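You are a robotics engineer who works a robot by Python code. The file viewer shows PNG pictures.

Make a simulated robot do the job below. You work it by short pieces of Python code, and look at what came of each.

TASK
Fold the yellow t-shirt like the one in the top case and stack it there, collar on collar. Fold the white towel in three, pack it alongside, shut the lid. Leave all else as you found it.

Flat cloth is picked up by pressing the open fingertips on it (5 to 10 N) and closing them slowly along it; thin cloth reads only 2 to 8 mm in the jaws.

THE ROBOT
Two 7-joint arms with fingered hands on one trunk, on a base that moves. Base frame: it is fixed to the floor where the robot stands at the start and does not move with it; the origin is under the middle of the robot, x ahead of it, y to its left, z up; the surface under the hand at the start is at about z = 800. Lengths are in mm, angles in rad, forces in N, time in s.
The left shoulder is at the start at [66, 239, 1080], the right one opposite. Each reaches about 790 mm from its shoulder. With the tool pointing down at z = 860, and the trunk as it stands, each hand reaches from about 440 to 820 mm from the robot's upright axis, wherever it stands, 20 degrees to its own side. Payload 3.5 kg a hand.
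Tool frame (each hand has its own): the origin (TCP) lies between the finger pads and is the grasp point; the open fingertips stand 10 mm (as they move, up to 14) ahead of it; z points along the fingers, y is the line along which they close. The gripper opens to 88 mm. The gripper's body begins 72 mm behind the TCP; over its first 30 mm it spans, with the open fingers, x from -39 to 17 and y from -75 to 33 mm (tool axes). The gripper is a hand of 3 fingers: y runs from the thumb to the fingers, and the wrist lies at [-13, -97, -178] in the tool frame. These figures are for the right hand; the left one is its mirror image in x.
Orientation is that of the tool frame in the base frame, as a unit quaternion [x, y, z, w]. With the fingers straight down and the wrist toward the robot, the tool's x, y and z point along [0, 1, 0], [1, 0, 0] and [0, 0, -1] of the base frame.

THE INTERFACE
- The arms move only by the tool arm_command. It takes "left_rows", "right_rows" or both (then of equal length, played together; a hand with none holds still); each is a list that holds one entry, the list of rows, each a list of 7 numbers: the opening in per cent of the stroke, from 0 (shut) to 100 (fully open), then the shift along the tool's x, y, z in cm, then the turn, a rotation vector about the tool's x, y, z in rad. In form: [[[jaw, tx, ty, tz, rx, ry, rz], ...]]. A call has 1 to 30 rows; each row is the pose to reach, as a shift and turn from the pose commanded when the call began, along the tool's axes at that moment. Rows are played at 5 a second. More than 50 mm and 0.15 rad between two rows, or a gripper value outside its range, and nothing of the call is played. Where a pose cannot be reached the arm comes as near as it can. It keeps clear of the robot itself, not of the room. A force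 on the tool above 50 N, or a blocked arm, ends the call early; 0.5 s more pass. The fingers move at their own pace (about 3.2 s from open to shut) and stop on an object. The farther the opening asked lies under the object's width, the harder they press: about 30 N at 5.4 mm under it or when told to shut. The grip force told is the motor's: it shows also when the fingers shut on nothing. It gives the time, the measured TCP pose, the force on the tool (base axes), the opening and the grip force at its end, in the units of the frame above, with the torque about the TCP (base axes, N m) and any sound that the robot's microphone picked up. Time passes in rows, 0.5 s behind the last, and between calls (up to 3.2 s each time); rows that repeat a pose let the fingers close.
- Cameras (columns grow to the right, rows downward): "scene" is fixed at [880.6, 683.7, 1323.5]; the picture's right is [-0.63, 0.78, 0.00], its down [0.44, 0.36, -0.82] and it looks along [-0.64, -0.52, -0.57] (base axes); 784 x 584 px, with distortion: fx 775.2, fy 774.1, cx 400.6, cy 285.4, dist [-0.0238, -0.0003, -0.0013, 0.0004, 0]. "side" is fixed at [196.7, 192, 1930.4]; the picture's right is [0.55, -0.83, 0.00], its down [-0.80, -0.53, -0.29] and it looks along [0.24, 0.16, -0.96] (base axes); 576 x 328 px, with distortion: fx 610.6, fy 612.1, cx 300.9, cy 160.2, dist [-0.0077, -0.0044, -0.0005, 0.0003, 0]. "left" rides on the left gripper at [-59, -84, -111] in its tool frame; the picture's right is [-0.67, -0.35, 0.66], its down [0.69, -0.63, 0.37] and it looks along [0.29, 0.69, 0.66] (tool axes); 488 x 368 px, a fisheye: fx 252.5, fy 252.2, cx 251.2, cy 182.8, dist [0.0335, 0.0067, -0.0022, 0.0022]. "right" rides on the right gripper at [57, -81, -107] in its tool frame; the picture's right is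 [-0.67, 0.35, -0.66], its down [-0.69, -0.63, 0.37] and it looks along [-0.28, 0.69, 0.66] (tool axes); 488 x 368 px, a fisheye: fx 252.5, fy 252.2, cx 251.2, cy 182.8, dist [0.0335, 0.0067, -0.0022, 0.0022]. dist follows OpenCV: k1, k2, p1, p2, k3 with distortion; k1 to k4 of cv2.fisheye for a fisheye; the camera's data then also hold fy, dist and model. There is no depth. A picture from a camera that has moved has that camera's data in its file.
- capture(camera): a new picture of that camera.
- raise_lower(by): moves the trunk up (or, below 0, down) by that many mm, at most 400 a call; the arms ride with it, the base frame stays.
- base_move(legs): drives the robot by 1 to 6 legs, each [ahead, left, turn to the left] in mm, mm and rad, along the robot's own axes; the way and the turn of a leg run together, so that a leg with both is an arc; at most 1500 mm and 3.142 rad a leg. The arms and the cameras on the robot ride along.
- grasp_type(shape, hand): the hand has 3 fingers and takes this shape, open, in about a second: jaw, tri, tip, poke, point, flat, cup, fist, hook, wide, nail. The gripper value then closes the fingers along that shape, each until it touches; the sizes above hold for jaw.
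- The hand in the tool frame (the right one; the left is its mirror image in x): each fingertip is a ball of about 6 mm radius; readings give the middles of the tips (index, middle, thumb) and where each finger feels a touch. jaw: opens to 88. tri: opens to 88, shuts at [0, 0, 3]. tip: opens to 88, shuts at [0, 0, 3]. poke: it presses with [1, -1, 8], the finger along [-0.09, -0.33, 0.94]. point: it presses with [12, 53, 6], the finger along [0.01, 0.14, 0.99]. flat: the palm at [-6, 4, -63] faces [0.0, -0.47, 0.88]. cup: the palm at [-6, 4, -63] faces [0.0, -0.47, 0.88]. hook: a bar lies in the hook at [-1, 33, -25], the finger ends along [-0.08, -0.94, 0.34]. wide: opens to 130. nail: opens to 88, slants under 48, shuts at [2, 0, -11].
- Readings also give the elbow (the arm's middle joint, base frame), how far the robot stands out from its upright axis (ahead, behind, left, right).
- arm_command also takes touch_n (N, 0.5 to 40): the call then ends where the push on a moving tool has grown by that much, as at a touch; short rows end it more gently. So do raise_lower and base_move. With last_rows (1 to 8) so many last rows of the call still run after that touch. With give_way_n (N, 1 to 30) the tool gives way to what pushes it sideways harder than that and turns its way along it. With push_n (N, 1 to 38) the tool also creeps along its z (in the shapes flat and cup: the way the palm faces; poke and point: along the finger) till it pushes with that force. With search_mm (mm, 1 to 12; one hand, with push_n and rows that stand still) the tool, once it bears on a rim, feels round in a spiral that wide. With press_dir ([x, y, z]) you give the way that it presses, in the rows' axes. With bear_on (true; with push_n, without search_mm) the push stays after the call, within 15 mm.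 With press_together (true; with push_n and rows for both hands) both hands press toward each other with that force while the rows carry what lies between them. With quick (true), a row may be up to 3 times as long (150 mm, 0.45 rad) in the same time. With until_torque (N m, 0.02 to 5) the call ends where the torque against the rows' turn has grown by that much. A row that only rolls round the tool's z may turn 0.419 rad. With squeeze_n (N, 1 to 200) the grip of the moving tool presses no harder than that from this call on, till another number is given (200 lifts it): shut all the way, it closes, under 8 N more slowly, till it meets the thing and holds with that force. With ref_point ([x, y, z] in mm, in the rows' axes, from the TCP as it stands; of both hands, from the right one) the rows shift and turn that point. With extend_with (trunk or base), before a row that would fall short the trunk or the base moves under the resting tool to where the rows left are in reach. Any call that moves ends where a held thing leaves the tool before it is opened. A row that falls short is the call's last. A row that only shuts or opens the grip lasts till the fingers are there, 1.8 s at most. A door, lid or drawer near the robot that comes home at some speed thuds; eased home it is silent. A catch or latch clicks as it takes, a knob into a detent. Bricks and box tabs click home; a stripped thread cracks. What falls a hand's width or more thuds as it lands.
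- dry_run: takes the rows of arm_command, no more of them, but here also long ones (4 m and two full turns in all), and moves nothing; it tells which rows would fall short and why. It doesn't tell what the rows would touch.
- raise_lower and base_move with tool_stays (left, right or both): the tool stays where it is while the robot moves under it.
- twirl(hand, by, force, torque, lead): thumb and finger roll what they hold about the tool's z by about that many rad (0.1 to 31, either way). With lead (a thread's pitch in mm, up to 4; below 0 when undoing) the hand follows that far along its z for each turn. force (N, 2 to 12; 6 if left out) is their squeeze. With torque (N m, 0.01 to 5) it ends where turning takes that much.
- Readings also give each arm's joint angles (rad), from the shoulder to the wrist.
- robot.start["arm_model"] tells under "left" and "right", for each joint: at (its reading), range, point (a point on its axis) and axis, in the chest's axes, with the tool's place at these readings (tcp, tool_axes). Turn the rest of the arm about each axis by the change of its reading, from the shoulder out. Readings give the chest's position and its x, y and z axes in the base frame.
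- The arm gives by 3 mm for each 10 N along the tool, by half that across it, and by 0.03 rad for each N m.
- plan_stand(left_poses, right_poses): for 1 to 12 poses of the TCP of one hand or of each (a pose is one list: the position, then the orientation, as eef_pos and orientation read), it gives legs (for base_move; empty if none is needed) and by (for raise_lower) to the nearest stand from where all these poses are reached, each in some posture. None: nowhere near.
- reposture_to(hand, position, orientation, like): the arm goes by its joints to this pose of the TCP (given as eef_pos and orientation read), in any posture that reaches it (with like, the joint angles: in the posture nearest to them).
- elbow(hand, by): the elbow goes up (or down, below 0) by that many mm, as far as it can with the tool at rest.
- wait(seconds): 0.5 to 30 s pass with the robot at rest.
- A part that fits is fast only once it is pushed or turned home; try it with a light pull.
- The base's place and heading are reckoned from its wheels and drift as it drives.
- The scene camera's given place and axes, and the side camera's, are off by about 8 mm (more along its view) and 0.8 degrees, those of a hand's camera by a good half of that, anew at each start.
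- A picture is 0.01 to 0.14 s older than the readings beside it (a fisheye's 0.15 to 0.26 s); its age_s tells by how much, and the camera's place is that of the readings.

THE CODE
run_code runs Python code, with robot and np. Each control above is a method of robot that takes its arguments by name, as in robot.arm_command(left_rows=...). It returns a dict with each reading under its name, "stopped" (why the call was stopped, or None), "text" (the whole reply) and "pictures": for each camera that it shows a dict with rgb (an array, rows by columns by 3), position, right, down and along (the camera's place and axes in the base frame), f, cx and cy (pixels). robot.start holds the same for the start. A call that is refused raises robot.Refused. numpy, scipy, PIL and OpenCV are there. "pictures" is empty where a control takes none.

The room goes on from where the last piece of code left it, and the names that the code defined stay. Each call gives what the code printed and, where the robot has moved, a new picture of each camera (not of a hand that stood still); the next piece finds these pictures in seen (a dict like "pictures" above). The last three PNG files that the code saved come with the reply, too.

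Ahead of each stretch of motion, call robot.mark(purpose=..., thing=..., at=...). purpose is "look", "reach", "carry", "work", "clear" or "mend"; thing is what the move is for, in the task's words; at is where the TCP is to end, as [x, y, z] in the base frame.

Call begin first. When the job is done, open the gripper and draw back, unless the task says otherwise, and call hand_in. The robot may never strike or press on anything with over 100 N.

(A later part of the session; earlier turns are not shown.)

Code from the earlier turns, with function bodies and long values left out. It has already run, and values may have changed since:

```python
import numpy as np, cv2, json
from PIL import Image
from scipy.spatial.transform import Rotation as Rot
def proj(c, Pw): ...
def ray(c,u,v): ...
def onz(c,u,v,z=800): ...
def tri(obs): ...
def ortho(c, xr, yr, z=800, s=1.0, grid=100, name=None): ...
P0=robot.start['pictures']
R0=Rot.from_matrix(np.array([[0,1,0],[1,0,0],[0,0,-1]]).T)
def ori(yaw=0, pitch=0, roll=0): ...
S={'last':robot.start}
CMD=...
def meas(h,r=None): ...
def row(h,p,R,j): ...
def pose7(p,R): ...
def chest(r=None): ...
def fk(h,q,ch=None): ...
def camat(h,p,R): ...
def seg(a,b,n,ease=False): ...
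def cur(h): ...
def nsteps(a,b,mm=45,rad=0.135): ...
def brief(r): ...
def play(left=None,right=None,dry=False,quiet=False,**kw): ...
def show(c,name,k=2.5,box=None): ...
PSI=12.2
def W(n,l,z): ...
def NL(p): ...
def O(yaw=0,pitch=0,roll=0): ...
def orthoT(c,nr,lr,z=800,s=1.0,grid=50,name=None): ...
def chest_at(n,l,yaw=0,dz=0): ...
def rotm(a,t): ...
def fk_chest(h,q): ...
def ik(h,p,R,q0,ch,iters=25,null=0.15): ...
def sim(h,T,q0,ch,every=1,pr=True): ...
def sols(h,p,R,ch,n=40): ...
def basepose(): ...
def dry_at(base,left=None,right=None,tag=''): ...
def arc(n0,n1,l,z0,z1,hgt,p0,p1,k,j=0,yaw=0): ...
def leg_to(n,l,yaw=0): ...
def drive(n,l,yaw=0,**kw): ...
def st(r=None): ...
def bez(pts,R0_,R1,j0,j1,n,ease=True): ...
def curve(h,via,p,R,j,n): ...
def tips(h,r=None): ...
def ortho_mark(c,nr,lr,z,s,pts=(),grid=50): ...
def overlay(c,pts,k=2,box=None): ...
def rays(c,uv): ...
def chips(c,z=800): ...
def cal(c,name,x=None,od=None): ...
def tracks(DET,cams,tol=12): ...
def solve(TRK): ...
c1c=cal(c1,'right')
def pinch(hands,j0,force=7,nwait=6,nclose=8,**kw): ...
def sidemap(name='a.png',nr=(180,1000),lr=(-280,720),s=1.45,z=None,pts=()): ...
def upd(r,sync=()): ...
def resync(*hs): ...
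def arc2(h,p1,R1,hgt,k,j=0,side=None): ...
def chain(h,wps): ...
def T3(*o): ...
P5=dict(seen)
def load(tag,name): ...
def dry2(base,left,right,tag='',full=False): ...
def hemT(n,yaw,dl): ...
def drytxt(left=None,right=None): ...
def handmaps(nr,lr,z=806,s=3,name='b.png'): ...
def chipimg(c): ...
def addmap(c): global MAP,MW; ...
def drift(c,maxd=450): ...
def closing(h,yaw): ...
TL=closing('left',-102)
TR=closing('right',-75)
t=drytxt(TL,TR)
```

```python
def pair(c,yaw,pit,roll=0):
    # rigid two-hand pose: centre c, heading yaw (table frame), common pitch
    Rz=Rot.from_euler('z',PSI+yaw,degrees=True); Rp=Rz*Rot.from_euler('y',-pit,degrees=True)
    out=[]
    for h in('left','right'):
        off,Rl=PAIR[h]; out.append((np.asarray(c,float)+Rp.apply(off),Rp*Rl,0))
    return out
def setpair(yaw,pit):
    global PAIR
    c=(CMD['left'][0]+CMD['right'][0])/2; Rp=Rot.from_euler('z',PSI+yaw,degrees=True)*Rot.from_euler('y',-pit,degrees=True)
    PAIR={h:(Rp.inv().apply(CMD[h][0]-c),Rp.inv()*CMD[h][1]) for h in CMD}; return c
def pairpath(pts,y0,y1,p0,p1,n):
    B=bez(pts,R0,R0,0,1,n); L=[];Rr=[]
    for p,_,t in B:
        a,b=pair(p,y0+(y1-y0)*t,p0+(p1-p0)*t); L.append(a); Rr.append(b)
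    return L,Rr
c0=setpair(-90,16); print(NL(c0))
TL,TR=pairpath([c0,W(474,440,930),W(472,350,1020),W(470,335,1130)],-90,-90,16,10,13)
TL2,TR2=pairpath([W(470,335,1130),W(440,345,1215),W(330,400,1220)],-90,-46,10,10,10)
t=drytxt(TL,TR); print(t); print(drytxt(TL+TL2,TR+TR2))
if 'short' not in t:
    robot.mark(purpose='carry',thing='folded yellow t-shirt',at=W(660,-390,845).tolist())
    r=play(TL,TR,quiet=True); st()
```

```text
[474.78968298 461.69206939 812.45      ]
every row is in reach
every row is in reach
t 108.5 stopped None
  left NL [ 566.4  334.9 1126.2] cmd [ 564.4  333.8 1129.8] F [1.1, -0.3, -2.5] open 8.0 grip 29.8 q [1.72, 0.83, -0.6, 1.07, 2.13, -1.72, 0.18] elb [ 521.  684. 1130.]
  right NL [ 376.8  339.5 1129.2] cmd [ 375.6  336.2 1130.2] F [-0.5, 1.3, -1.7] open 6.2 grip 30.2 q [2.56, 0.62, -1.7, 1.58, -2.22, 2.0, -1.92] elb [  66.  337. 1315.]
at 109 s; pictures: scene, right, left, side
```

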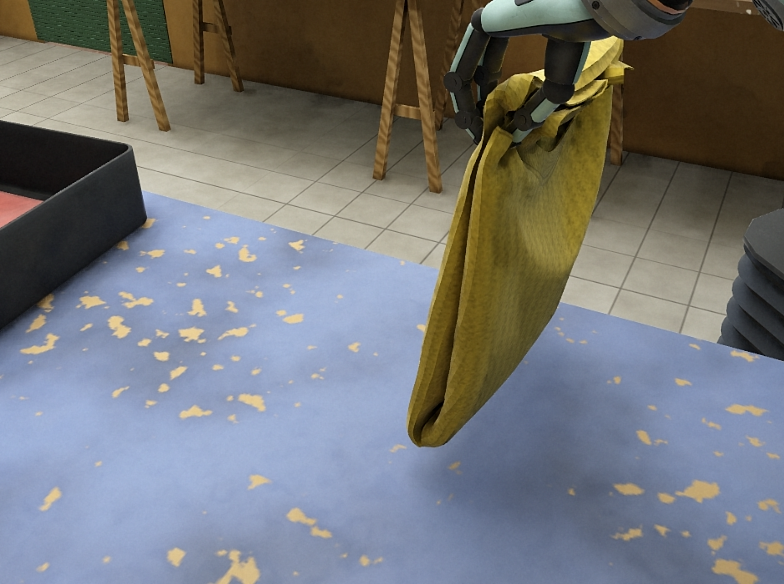

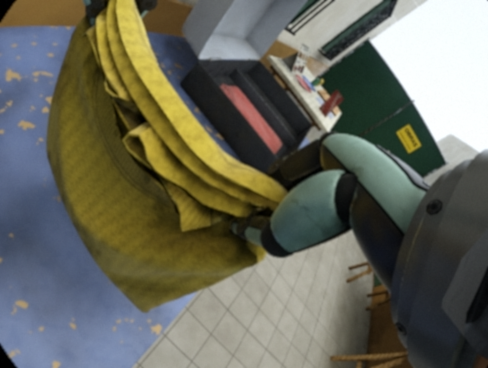

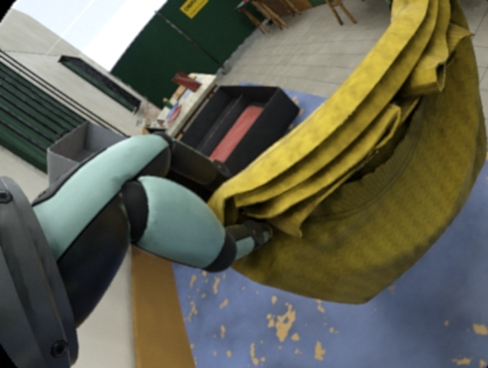

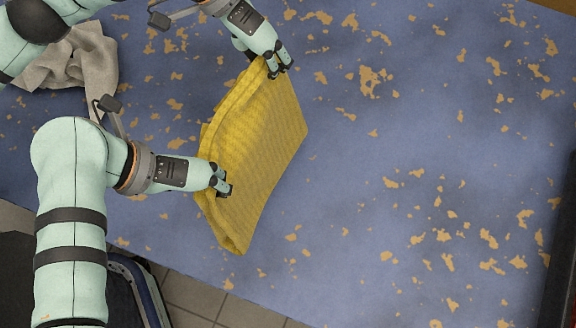

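```python
C6={k:cal(seen[k],k) for k in seen}
print('far bottom',T3((C6['scene'],425,446),(C6['side'],306,135)))
print('near bottom',T3((C6['right'],146,311),(C6['side'],243,254)))
print(drift(C6['left'],700),drift(C6['right'],700))
cA=load('122','right'); cB=load('109','right'); c0r=cal(P0['right'],'right'); sc0=cal(P0['scene'],'scene')
print('rim FL',T3((c0r,230+338/5-.4,1808/5-.4),(c1c,215/4-.4,1462/4-.4),(sc0,130,146)))
for z in(808,):
  for n,(u,v) in dict(fFL=(255,1345),fdivF=(985,985),fdivB=(705,232),fBR=(1000,240),fB=(0,318),fR=(1148,580)).items(): print(n,NL(onz(c1c,u/4-.4,v/4-.4,z)).round(0))
for n,(u,v) in dict(rimFL=(215,1462),rimF=(790,1195),rimL=(0,1050),rimBR=(1098,150),rimR=(1275,545),h1=(115,105),h2=(320,88),h3=(898,110),h4=(1015,125),rimB=(600,88)).items(): print(n,NL(onz(c1c,u/4-.4,v/4-.4,907)).round(0))
for z in(860,875,890): print('divider top',z,NL(onz(c1c,745/4,178/4,z)).round(0),NL(onz(c1c,1035/4,925/4,z)).round(0),NL(onz(c0r,230+712/5,1350/5,z)).round(0),NL(onz(c0r,230+714/5,1770/5,z)).round(0))
g=dict(c1c); g['rgb']=(255*(c1c['rgb']/255.)**0.6).astype(np.uint8)
orthoT(g,(280,880),(-830,-180),825,2,50,'a.png')
```

```text
far bottom (array([579., 288., 839.]), array([7.3, 7.3]))
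near bottom (array([326., 309., 828.]), array([7.7, 7.7]))
{'score': 0.92, 'true_minus_told_n': np.float64(-4.0), 'l': np.float64(6.0), 'npx': 22503} {'score': 0.92, 'true_minus_told_n': np.float64(-4.0), 'l': np.float64(4.0), 'npx': 12788}
rim FL (array([ 330., -240.,  911.]), array([1.5, 1.3, 0.5]))
fFL [ 333. -245.  808.]
fdivF [ 358. -602.  808.]
fdivB [ 787. -573.  808.]
fBR [ 805. -796.  808.]
fB [ 755. -218.  808.]
fR [ 547. -816.  808.]
rimFL [ 330. -238.  907.]
rimF [ 339. -436.  907.]
rimL [ 455. -223.  907.]
rimBR [ 808. -803.  907.]
rimR [ 532. -816.  907.]
h1 [ 773. -279.  907.]
h2 [ 779. -359.  907.]
h3 [ 802. -647.  907.]
h4 [ 811. -734.  907.]
rimB [ 786. -481.  907.]
divider top 860 [ 781. -574.  860.] [ 383. -604.  860.] [ 593. -590.  860.] [ 366. -606.  860.]
divider top 875 [ 767. -564.  875.] [ 386. -593.  875.] [ 579. -556.  875.] [ 364. -571.  875.]
divider top 890 [ 752. -554.  890.] [ 388. -581.  890.] [ 564. -522.  890.] [ 361. -536.  890.]
at 109 s; pictures: a.png
```

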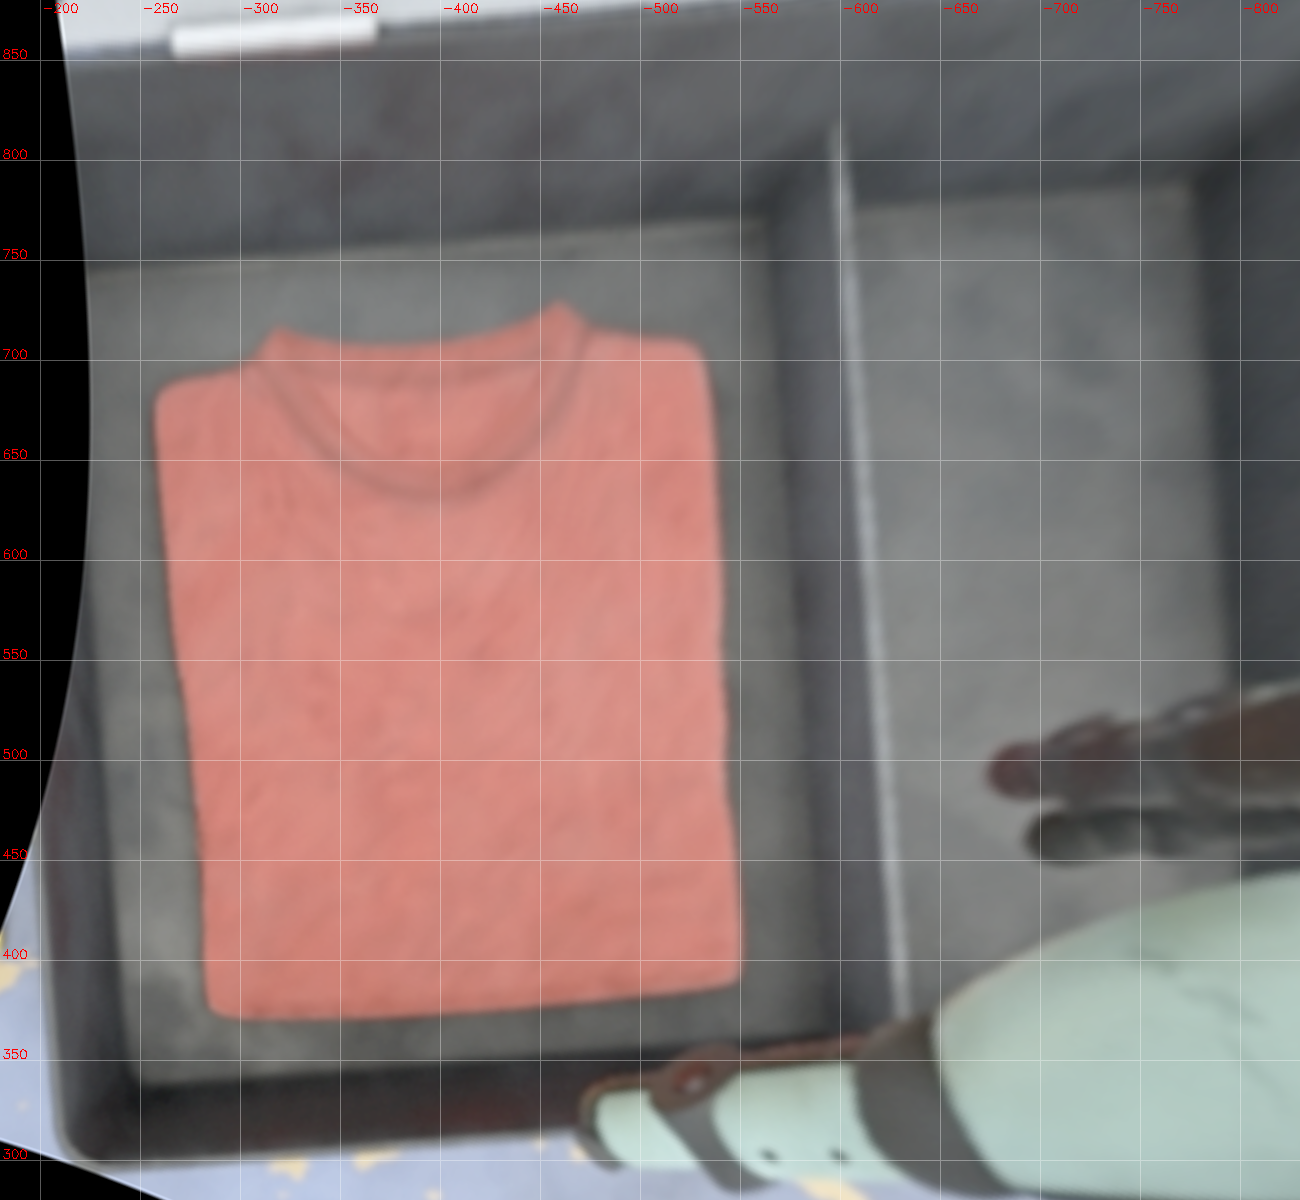

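```python
CY=4.4; CN=np.array([np.cos(np.radians(CY)),np.sin(np.radians(CY))])
def onaxis(s,z,off=0): # s along the red shirt's axis from its fold end; off to the left
    q=np.array([376,-417])+s*CN+off*np.array([-CN[1],CN[0]]); return W(q[0],q[1],z)
key=[(-10,1235,5),(-15,1125,0),(60,1090,-3),(170,1000,-8),(250,900,-15),(280,850,-20),(340,850,0)]
KL,KR=zip(*[pair(onaxis(s,z),CY,p) for s,z,p in key])
for bn in(-50,-30,-10,10):
    dry2((bn,-417+(bn-376)*np.tan(np.radians(CY)),CY),list(KL),list(KR))
```

```text
(-50, np.float64(-449.7789135620244), 4.4) left hand would fall short: row 6 (row 6: the arm is stretched; short by 3.0 mm and 0.0 rad; another posture of the arm reaches the last pose) | right hand would fall short: row 6, 7 (row 6: joint 7 at its end (1 is at the shoulder); short by 51.0 mm and 0.087 rad; another posture of the arm reaches the last pose)
 (-30, np.float64(-448.2399974323519), 4.4) right hand would fall short: row 6, 7 (row 6: joint 7 at its end (1 is at the shoulder); short by 27.0 mm and 0.035 rad; another posture of the arm reaches the last pose)
 (-10, np.float64(-446.70108130267937), 4.4) right hand would fall short: row 6 (row 6: joint 7 at its end (1 is at the shoulder); short by 4.0 mm and 0.0 rad; another posture of the arm reaches the last pose)
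 (10, np.float64(-445.1621651730069), 4.4) every row is in reach
at 109 s; pictures: scene, side
```

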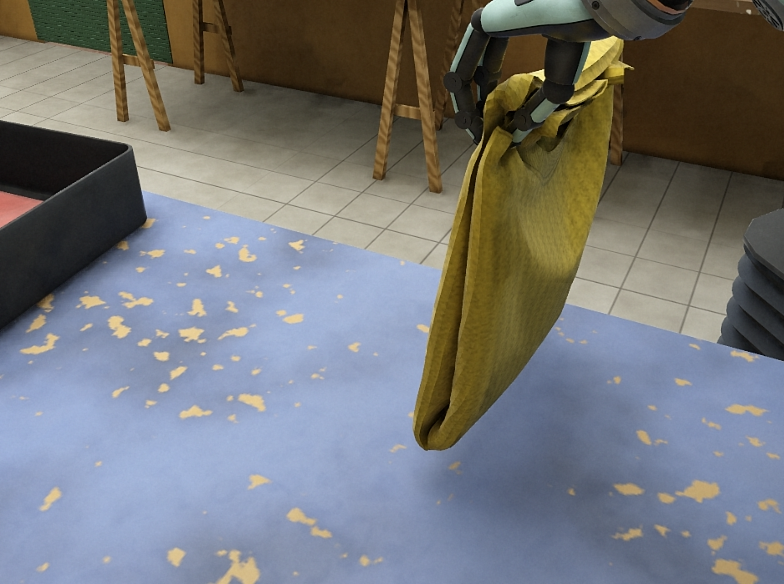

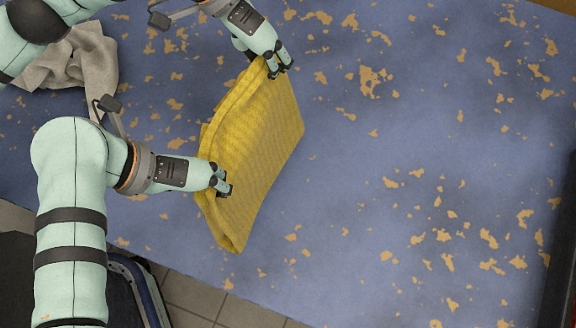

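```python
resync(); c0=setpair(-90,10)
b,t_=basepose(); yw=np.degrees(t_)-PSI; cT=b+Rot.from_euler('z',t_).apply([400,0,1238])
TL,TR=pairpath([c0,W(440,345,1225),cT],-90,yw,10,5,12)
t=drytxt(TL,TR); print(t)
if 'short' not in t:
    r=play(TL,TR,quiet=True); st()
    if not r['stopped']:
        r=drive(15,-445,CY); st()
        cl=cal(robot.capture(camera='left')['pictures']['left'],'left'); cr=cal(robot.capture(camera='right')['pictures']['right'],'right')
        print(drift(cl,700),drift(cr,700)); show(cl,'a.png'); show(cr,'b.png')
```

```text
every row is in reach
t 112.8 stopped None
  left NL [ 352.4  491.9 1236.5] cmd [ 354.3  491.2 1236.3] F [0.9, 0.1, -2.1] open 7.4 grip 30.0 q [2.41, 1.21, -1.07, 1.96, 2.47, -2.04, 1.89] elb [ 480.  796. 1289.]
  right NL [ 214.6  362.6 1239.9] cmd [ 214.8  362.7 1239.7] F [0.0, 0.0, -0.5] open 5.6 grip 30.2 q [2.64, 1.3, -1.36, 1.97, -1.8, 1.79, -2.6] elb [-124.  268. 1310.]
base [  16. -448.    0.] 2.5 stopped None
t 119.2 stopped None
  left NL [ 412.7 -341.8 1236.8] cmd [ 412.7 -341.8 1236.8] F [1.4, -0.4, -2.6] open 6.8 grip 30.2 q [2.42, 1.21, -1.07, 1.96, 2.48, -2.04, 1.9] elb [ 270.  -42. 1290.]
  right NL [ 417.4 -530.3 1239.8] cmd [ 417.7 -525.1 1239.7] F [-1.4, 0.1, -1.6] open 4.8 grip 30.4 q [2.64, 1.3, -1.36, 1.97, -1.8, 1.79, -2.6] elb [ 262. -843. 1310.]
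{'score': 0.92, 'true_minus_told_n': np.float64(-10.0), 'l': np.float64(4.0), 'npx': 25733} {'score': 0.9, 'true_minus_told_n': np.float64(-10.0), 'l': np.float64(2.0), 'npx': 10122}
at 120 s; pictures: scene, right, left, side, a.png, b.png
```

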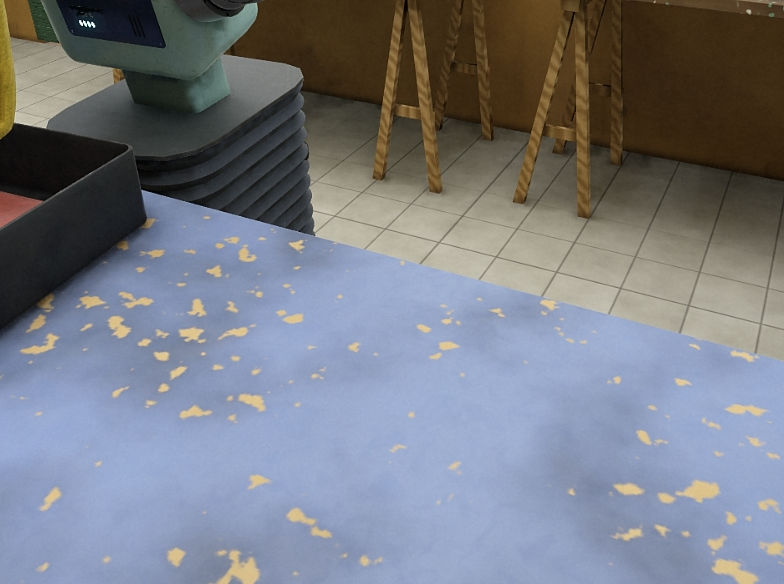

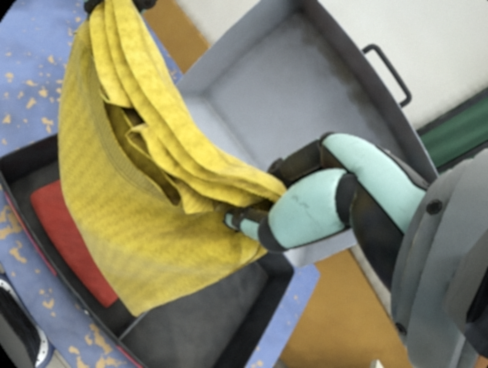

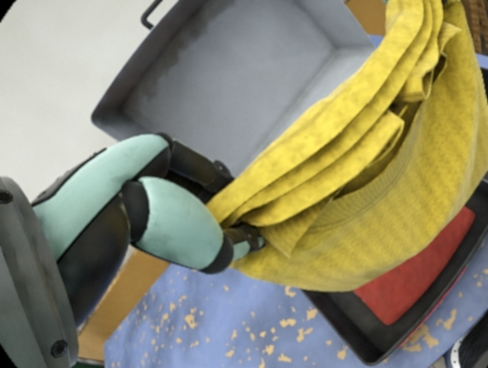

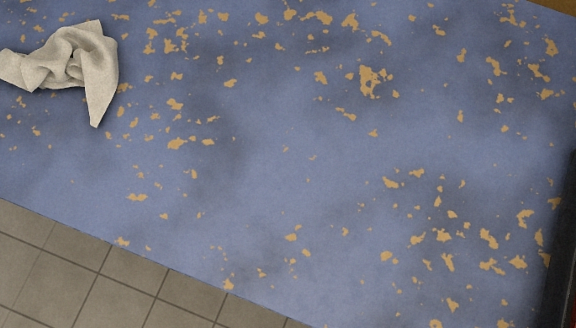

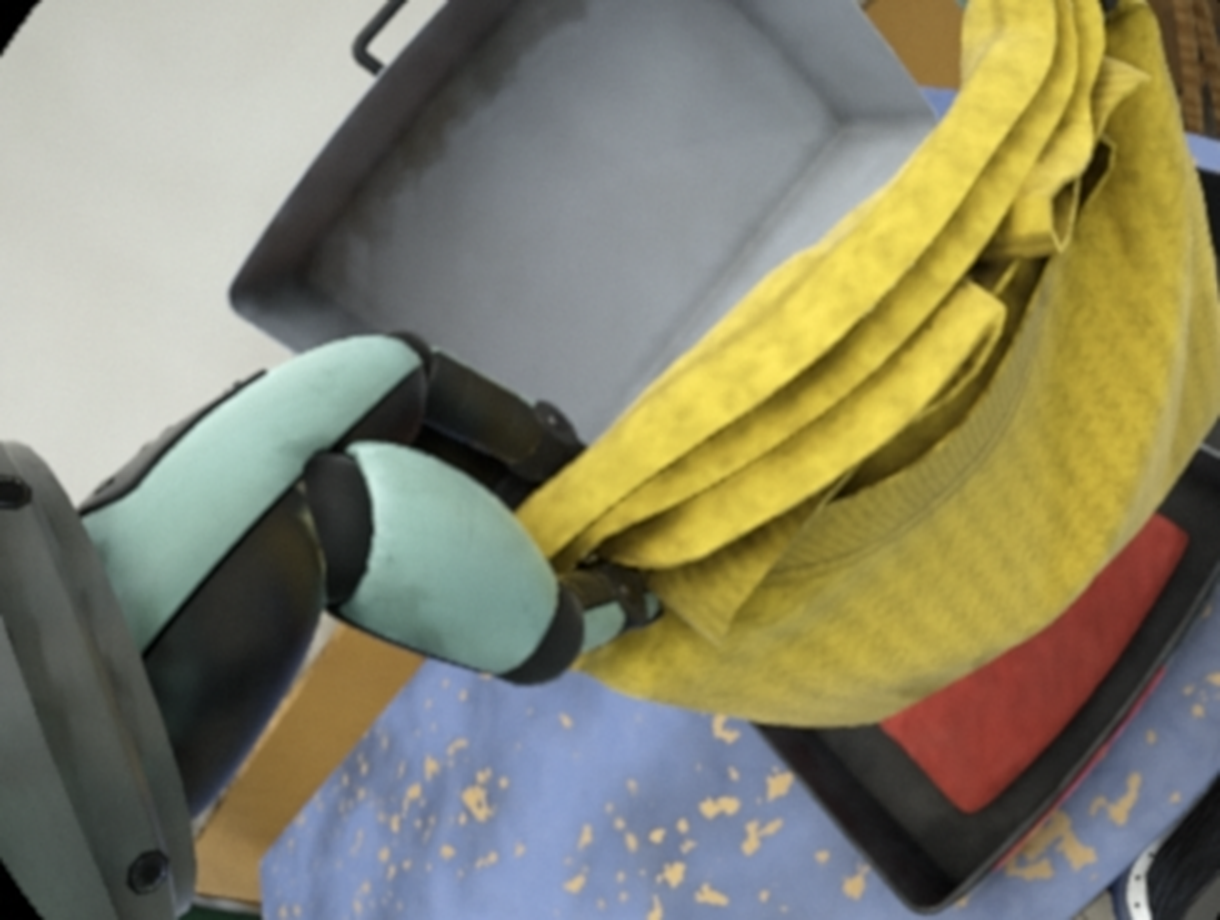

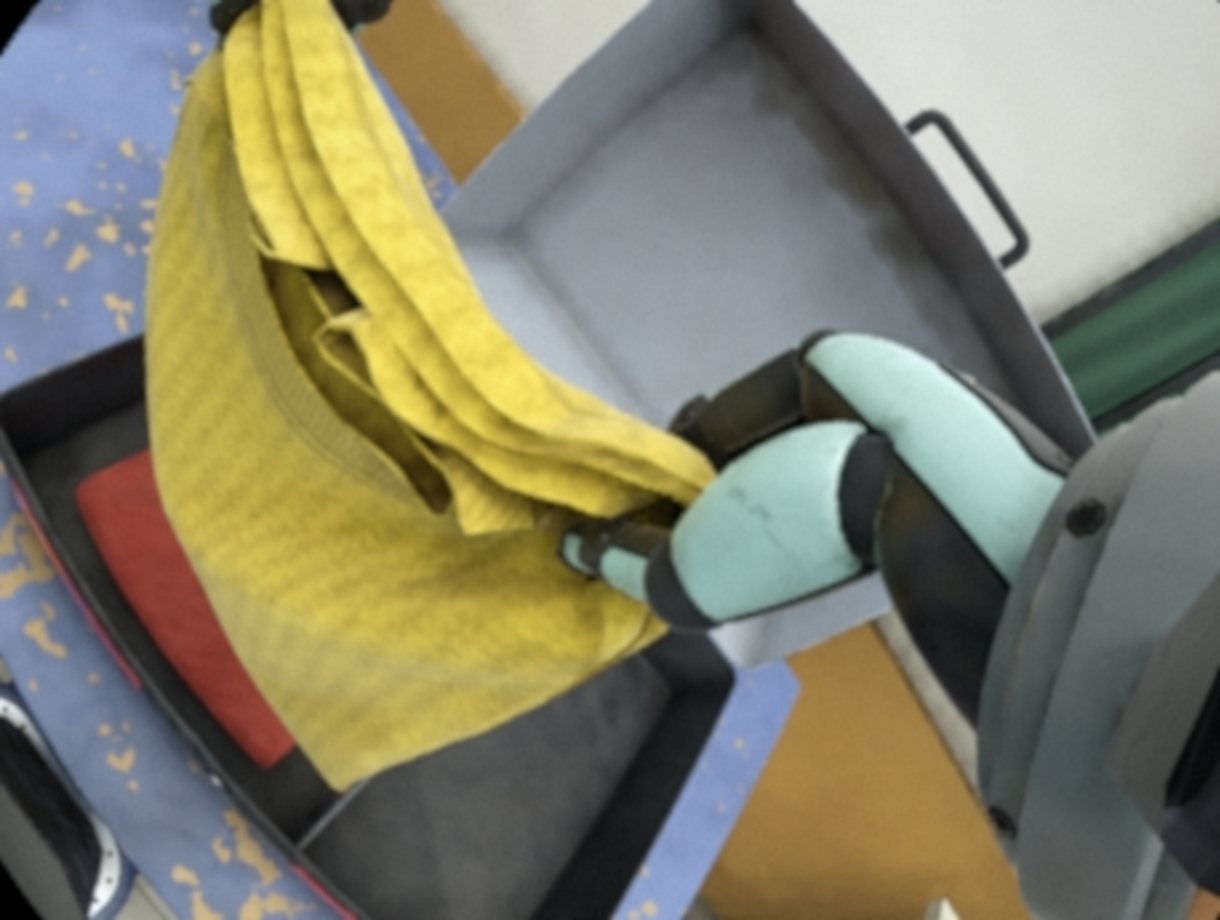

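```python
CL7,CR7=cl,cr
f=lambda u:u/2.5-0.3
print('red FL',T3((cl,f(968),f(815)),(cr,f(74),f(488))),NL(onz(cl,f(968),f(815),823)).round(),NL(onz(cr,f(74),f(488),823)).round())
print('red FR',T3((cl,f(1190),f(538)),(cr,f(268),f(770))),NL(onz(cl,f(1190),f(538),823)).round(),NL(onz(cr,f(268),f(770),823)).round())
zb=1238-295
print('bottom right corner',NL(onz(cr,f(337),f(790),zb)).round(),'bottom mid/left',[NL(onz(cr,f(u),f(v),zb)).round().tolist() for u,v in[(250,680),(190,560),(155,480)]])
print('left cam',[NL(onz(cl,f(u),f(v),zb)).round().tolist() for u,v in[(870,725),(1000,655),(1110,565),(1200,450)]])
print('scene', seen['scene']['age_s'], NL(onz(cal(seen['scene'],'scene'),5,135,zb)).round())
print('rim', [NL(onz(cr,f(u),f(v),908)).round().tolist() for u,v in[(140,680),(300,850),(0,430)]],NL(onz(cl,f(925),f(912),908)).round())
print(S['last']['left_fingertips'],S['last']['right_fingertips'])
print('handle L',T3((cl,f(358),f(48)),(cr,f(938),f(114))),'handle foot L',T3((cl,f(378),f(70)),(cr,f(912),f(128))))
```

```text
red FL (array([ 379., -287.,  822.]), array([0.4, 0.4])) [ 379. -287.  823.] [ 380. -288.  823.]
red FR (array([ 392., -555.,  817.]), array([1.3, 1.3])) [ 390. -553.  823.] [ 392. -555.  823.]
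bottom right corner [ 398. -580.  943.] bottom mid/left [[397.0, -494.0, 943.0], [406.0, -412.0, 943.0], [412.0, -355.0, 943.0]]
left cam [[449.0, -299.0, 943.0], [419.0, -387.0, 943.0], [402.0, -471.0, 943.0], [397.0, -564.0, 943.0]]
scene 0.098 [ 426. -347.  943.]
rim [[343.0, -454.0, 908.0], [360.0, -600.0, 908.0], [336.0, -261.0, 908.0]] [ 337. -241.  908.]
[[-6.6, 10.0, 3.0], [9.2, 12.2, 3.6], [3.2, -3.8, 0.2]] [[4.4, 9.8, 3.6], [-8.2, 5.7, 1.9], [8.1, -4.0, 0.2]]
handle L (array([ 893., -433., 1375.]), array([0.2, 0.2])) handle foot L (array([ 896., -429., 1349.]), array([0.1, 0.1]))
at 120 s; pictures: none, as the robot has not moved
```

```python
def onaxis(s,z,off=0):
    q=np.array([385,-421])+s*CN+off*np.array([-CN[1],CN[0]]); return W(q[0],q[1],z)
resync(); d=NL(CMD['left'][0]-CMD['right'][0]); y0=np.degrees(np.arctan2(-d[0],d[1])); c0=setpair(y0,5); print(y0,NL(c0))
A=pairpath([c0,onaxis(8,1200,5),onaxis(-8,1150,5),onaxis(-8,1120,5)],y0,CY+3,5,2,8)
B=pairpath([onaxis(-8,1120,5),onaxis(5,1100,5),onaxis(170,1010,3),onaxis(235,915,1),onaxis(268,858,0)],CY+3,CY,2,-18,17)
TL,TR=A[0]+B[0],A[1]+B[1]
t=drytxt(TL,TR); print(t)
if 'short' not in t:
    r=play(TL,TR,quiet=True); st()
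    cl=cal(robot.capture(camera='left')['pictures']['left'],'left'); cr=cal(robot.capture(camera='right')['pictures']['right'],'right'); show(cl,'a.png'); show(cr,'b.png')
```

```text
1.423414321243956 [ 415.02418858 -436.05276389 1238.3       ]
every row is in reach
t 126.1 stopped None
  left NL [ 644.3 -304.6  856.7] cmd [ 644.4 -306.5  856.6] F [-0.6, -2.0, -0.4] open 4.6 grip 29.5 q [1.56, 0.79, -1.2, 1.31, 1.78, -1.46, 1.18] elb [ 384.  -85. 1065.]
  right NL [ 663.2 -496.1  859.6] cmd [ 660.  -494.4  859.4] F [-0.3, 1.7, -0.5] open 4.4 grip 30.4 q [1.79, 0.71, -1.57, 1.15, -1.75, 1.18, -2.9] elb [ 423. -734. 1112.]
at 127 s; pictures: scene, right, left, side, a.png, b.png
```

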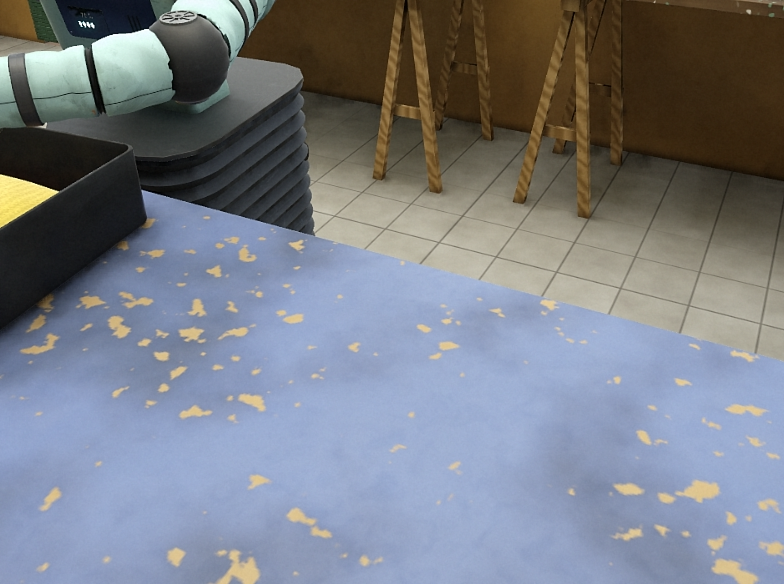

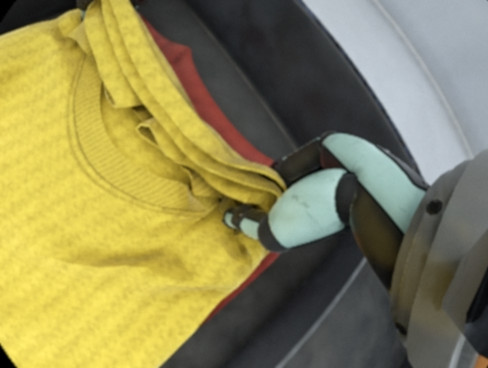

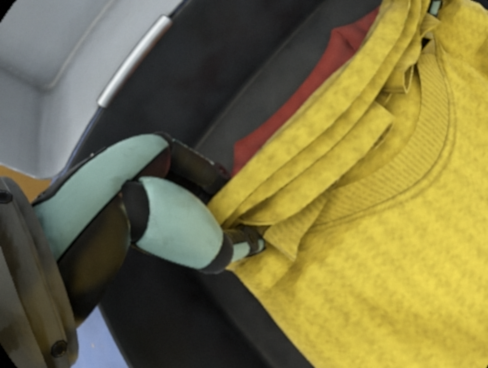

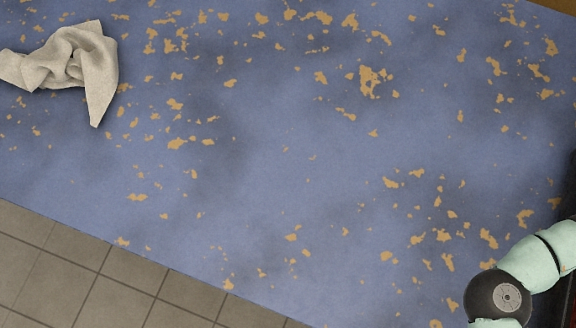

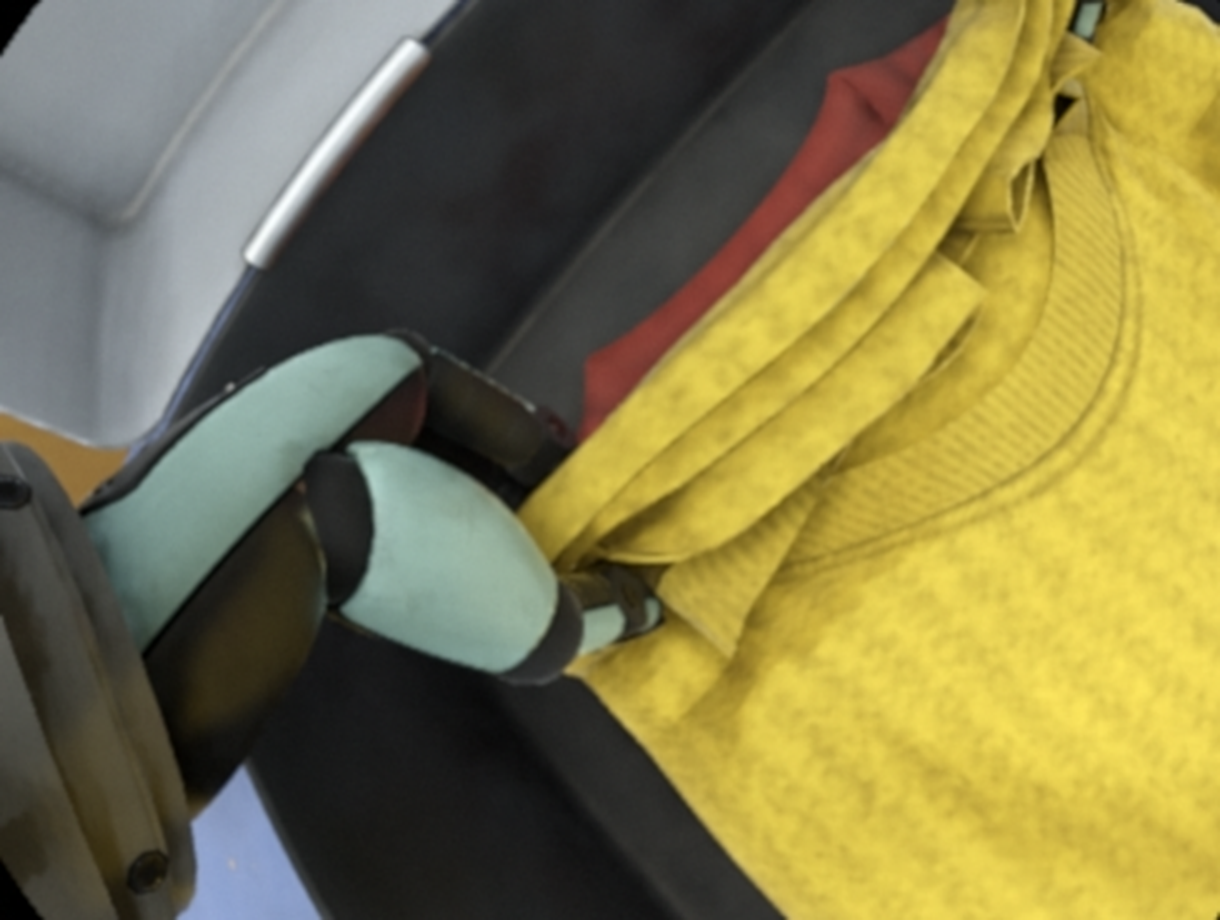

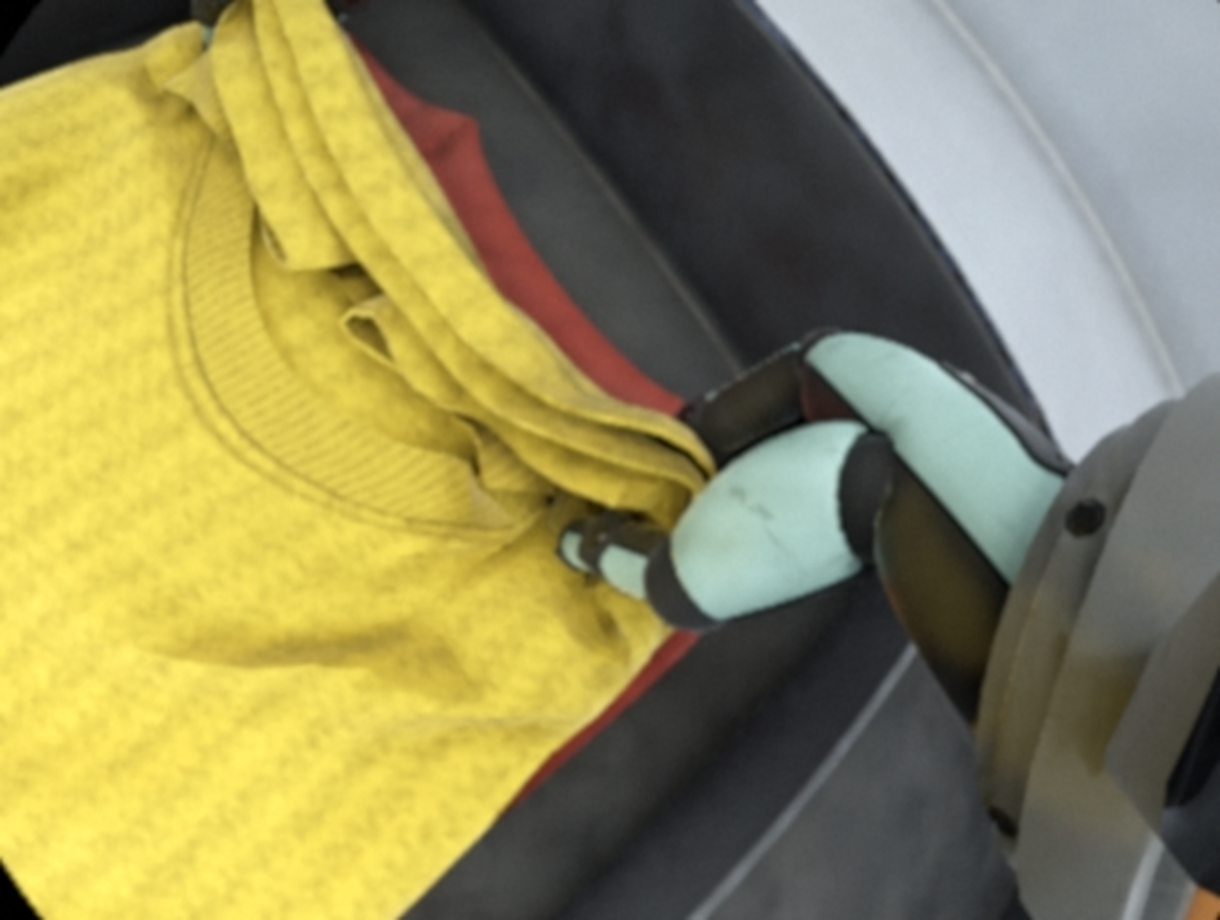

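```python
CL8,CR8=cl,cr
print('red tip L',T3((cl,f(588),f(357)),(cr,f(475),f(120))))
for z in(840,850):
    a=orthoT(cl,(520,800),(-600,-220),z,1.9,50); b=orthoT(cr,(520,800),(-600,-220),z,1.9,50)
    Image.fromarray(np.hstack([a,b])).save(f'z{z}.png')
sc=cal(seen['scene'],'scene'); show(sc,'c.png',8,(0,110,160,260))
for z in(835,845,855): print(z,NL(onz(sc,58,191,z)).round(),NL(onz(sc,0,175,z)).round())
sc1=cal(P5['scene'],'scene'); print('red edge before',NL(onz(sc1,42,201,823)).round(),NL(onz(sc1,0,192,823)).round())
```

```text
red tip L (array([ 733., -327.,  810.]), array([0.4, 0.4]))
835 [ 365. -358.  835.] [ 366. -471.  835.]
845 [ 378. -340.  845.] [ 379. -452.  845.]
855 [ 391. -323.  855.] [ 392. -432.  855.]
red edge before [ 381. -375.  823.] [ 388. -450.  823.]
at 127 s; pictures: z840.png, z850.png, c.png
```

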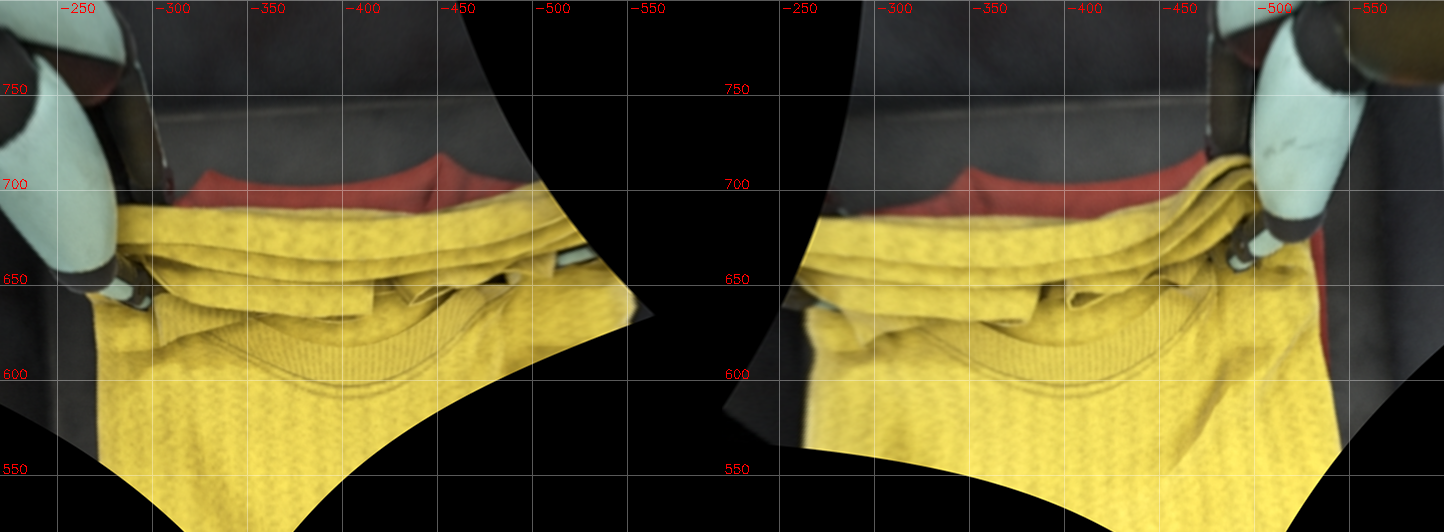

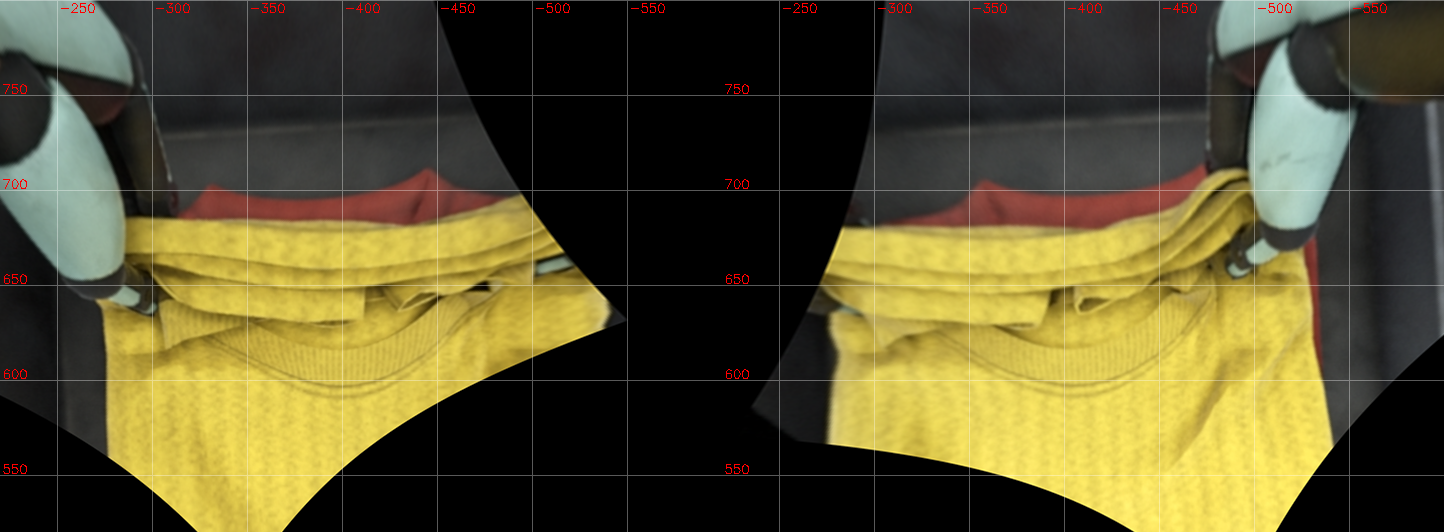

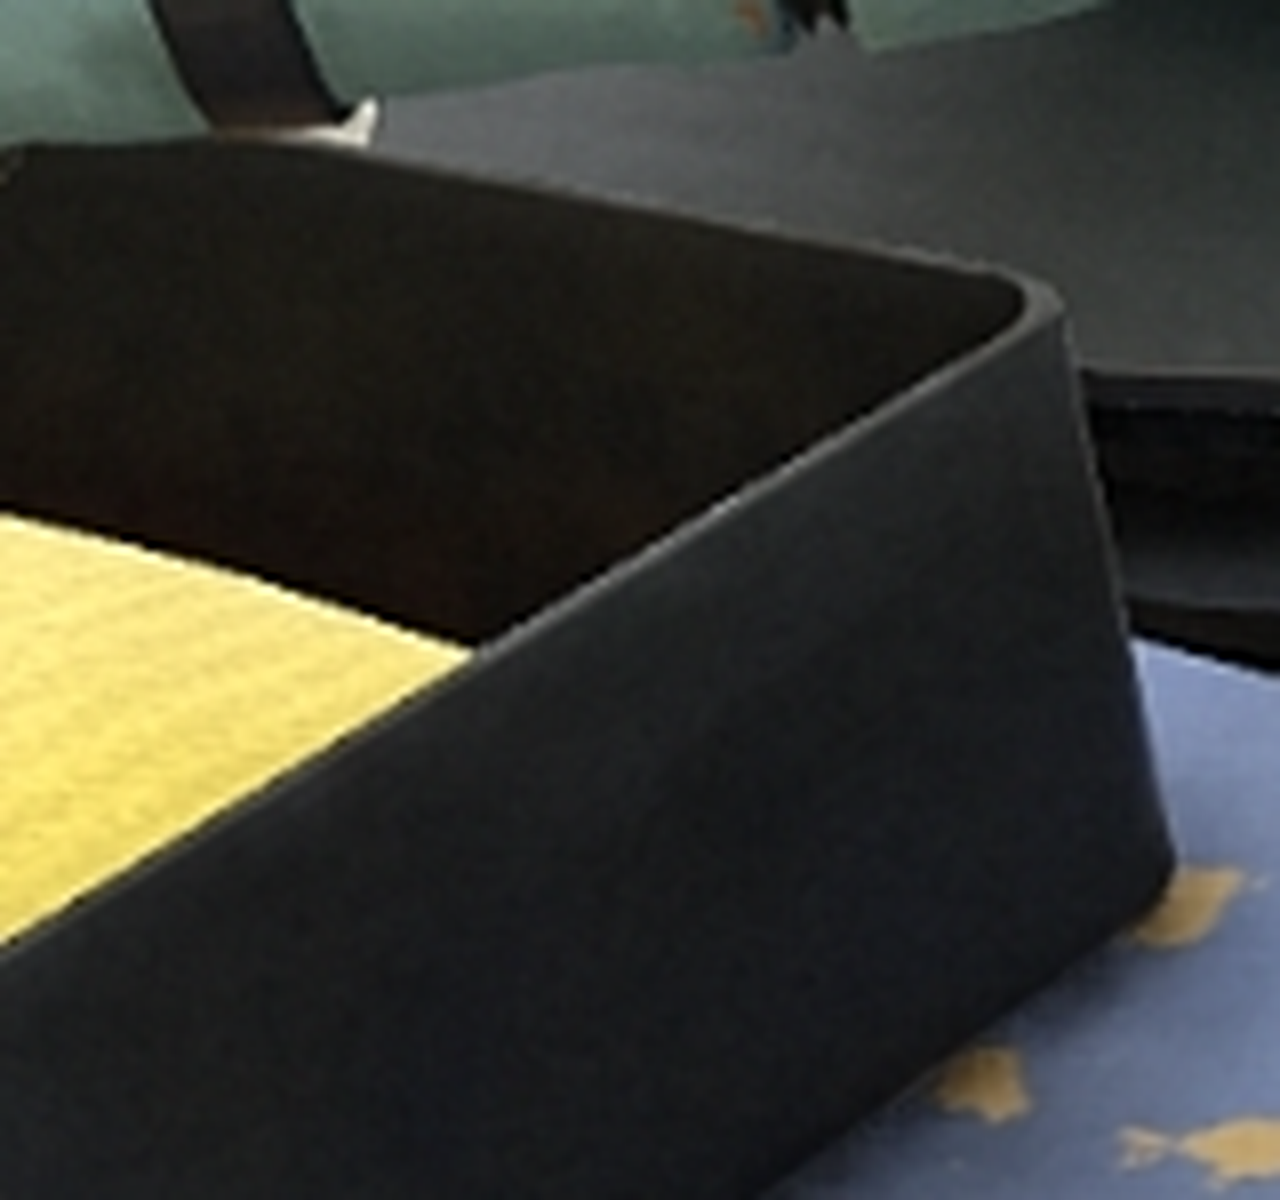

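```python
resync()
def rel(h,ds,dl,z,yaw,pit,j,n):
    p=NL(CMD[h][0]); q=p[:2]+ds*CN+dl*np.array([-CN[1],CN[0]]); return (W(q[0],q[1],z),O(yaw,pit),j,n)
yl,yr=CY-12,CY+14
TL=chain('left',[rel('left',4,0,856,yl,-10,25,3),rel('left',8,0,854,yl+3,0,50,3),rel('left',58,-3,851,CY-3,12,50,4),rel('left',76,-4,848,CY,14,48,2),rel('left',84,-4,846,CY,15,27,3),rel('left',80,-4,890,CY,12,27,2),rel('left',40,10,960,CY,8,27,3)])
TR=chain('right',[rel('right',4,0,857,yr,-10,25,3),rel('right',8,0,854,yr-3,0,50,3),rel('right',56,3,851,CY+3,12,50,4),rel('right',73,4,848,CY,14,48,2),rel('right',81,4,846,CY,15,27,3),rel('right',77,4,890,CY,12,27,2),rel('right',37,-10,960,CY,8,27,3)])
t=drytxt(TL,TR); print(t)
if 'short' not in t:
    robot.mark(purpose='work',thing='yellow t-shirt: let go and smooth the collar',at=TL[14][0].tolist())
    r=play(TL,TR,quiet=True); st()
    cl=cal(robot.capture(camera='left')['pictures']['left'],'left'); cr=cal(robot.capture(camera='right')['pictures']['right'],'right'); show(cl,'a.png'); show(cr,'b.png')
```

```text
every row is in reach
t 137.3 stopped None
  left NL [ 683.6 -291.1  960. ] cmd [ 683.4 -291.6  960. ] F [0.8, 1.2, -1.3] open 22.6 grip 0.1 q [1.65, 0.89, -1.16, 1.56, 1.35, -1.52, 1.58] elb [ 375.  -67. 1102.]
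  right NL [ 699.8 -502.7  960.4] cmd [ 700.9 -503.2  960. ] F [-0.9, -2.7, -1.0] open 22.8 grip 0.0 q [1.99, 0.83, -1.66, 1.48, -2.33, 1.17, -2.2] elb [ 407. -752. 1178.]
at 137 s; pictures: scene, right, left, side, a.png, b.png
```

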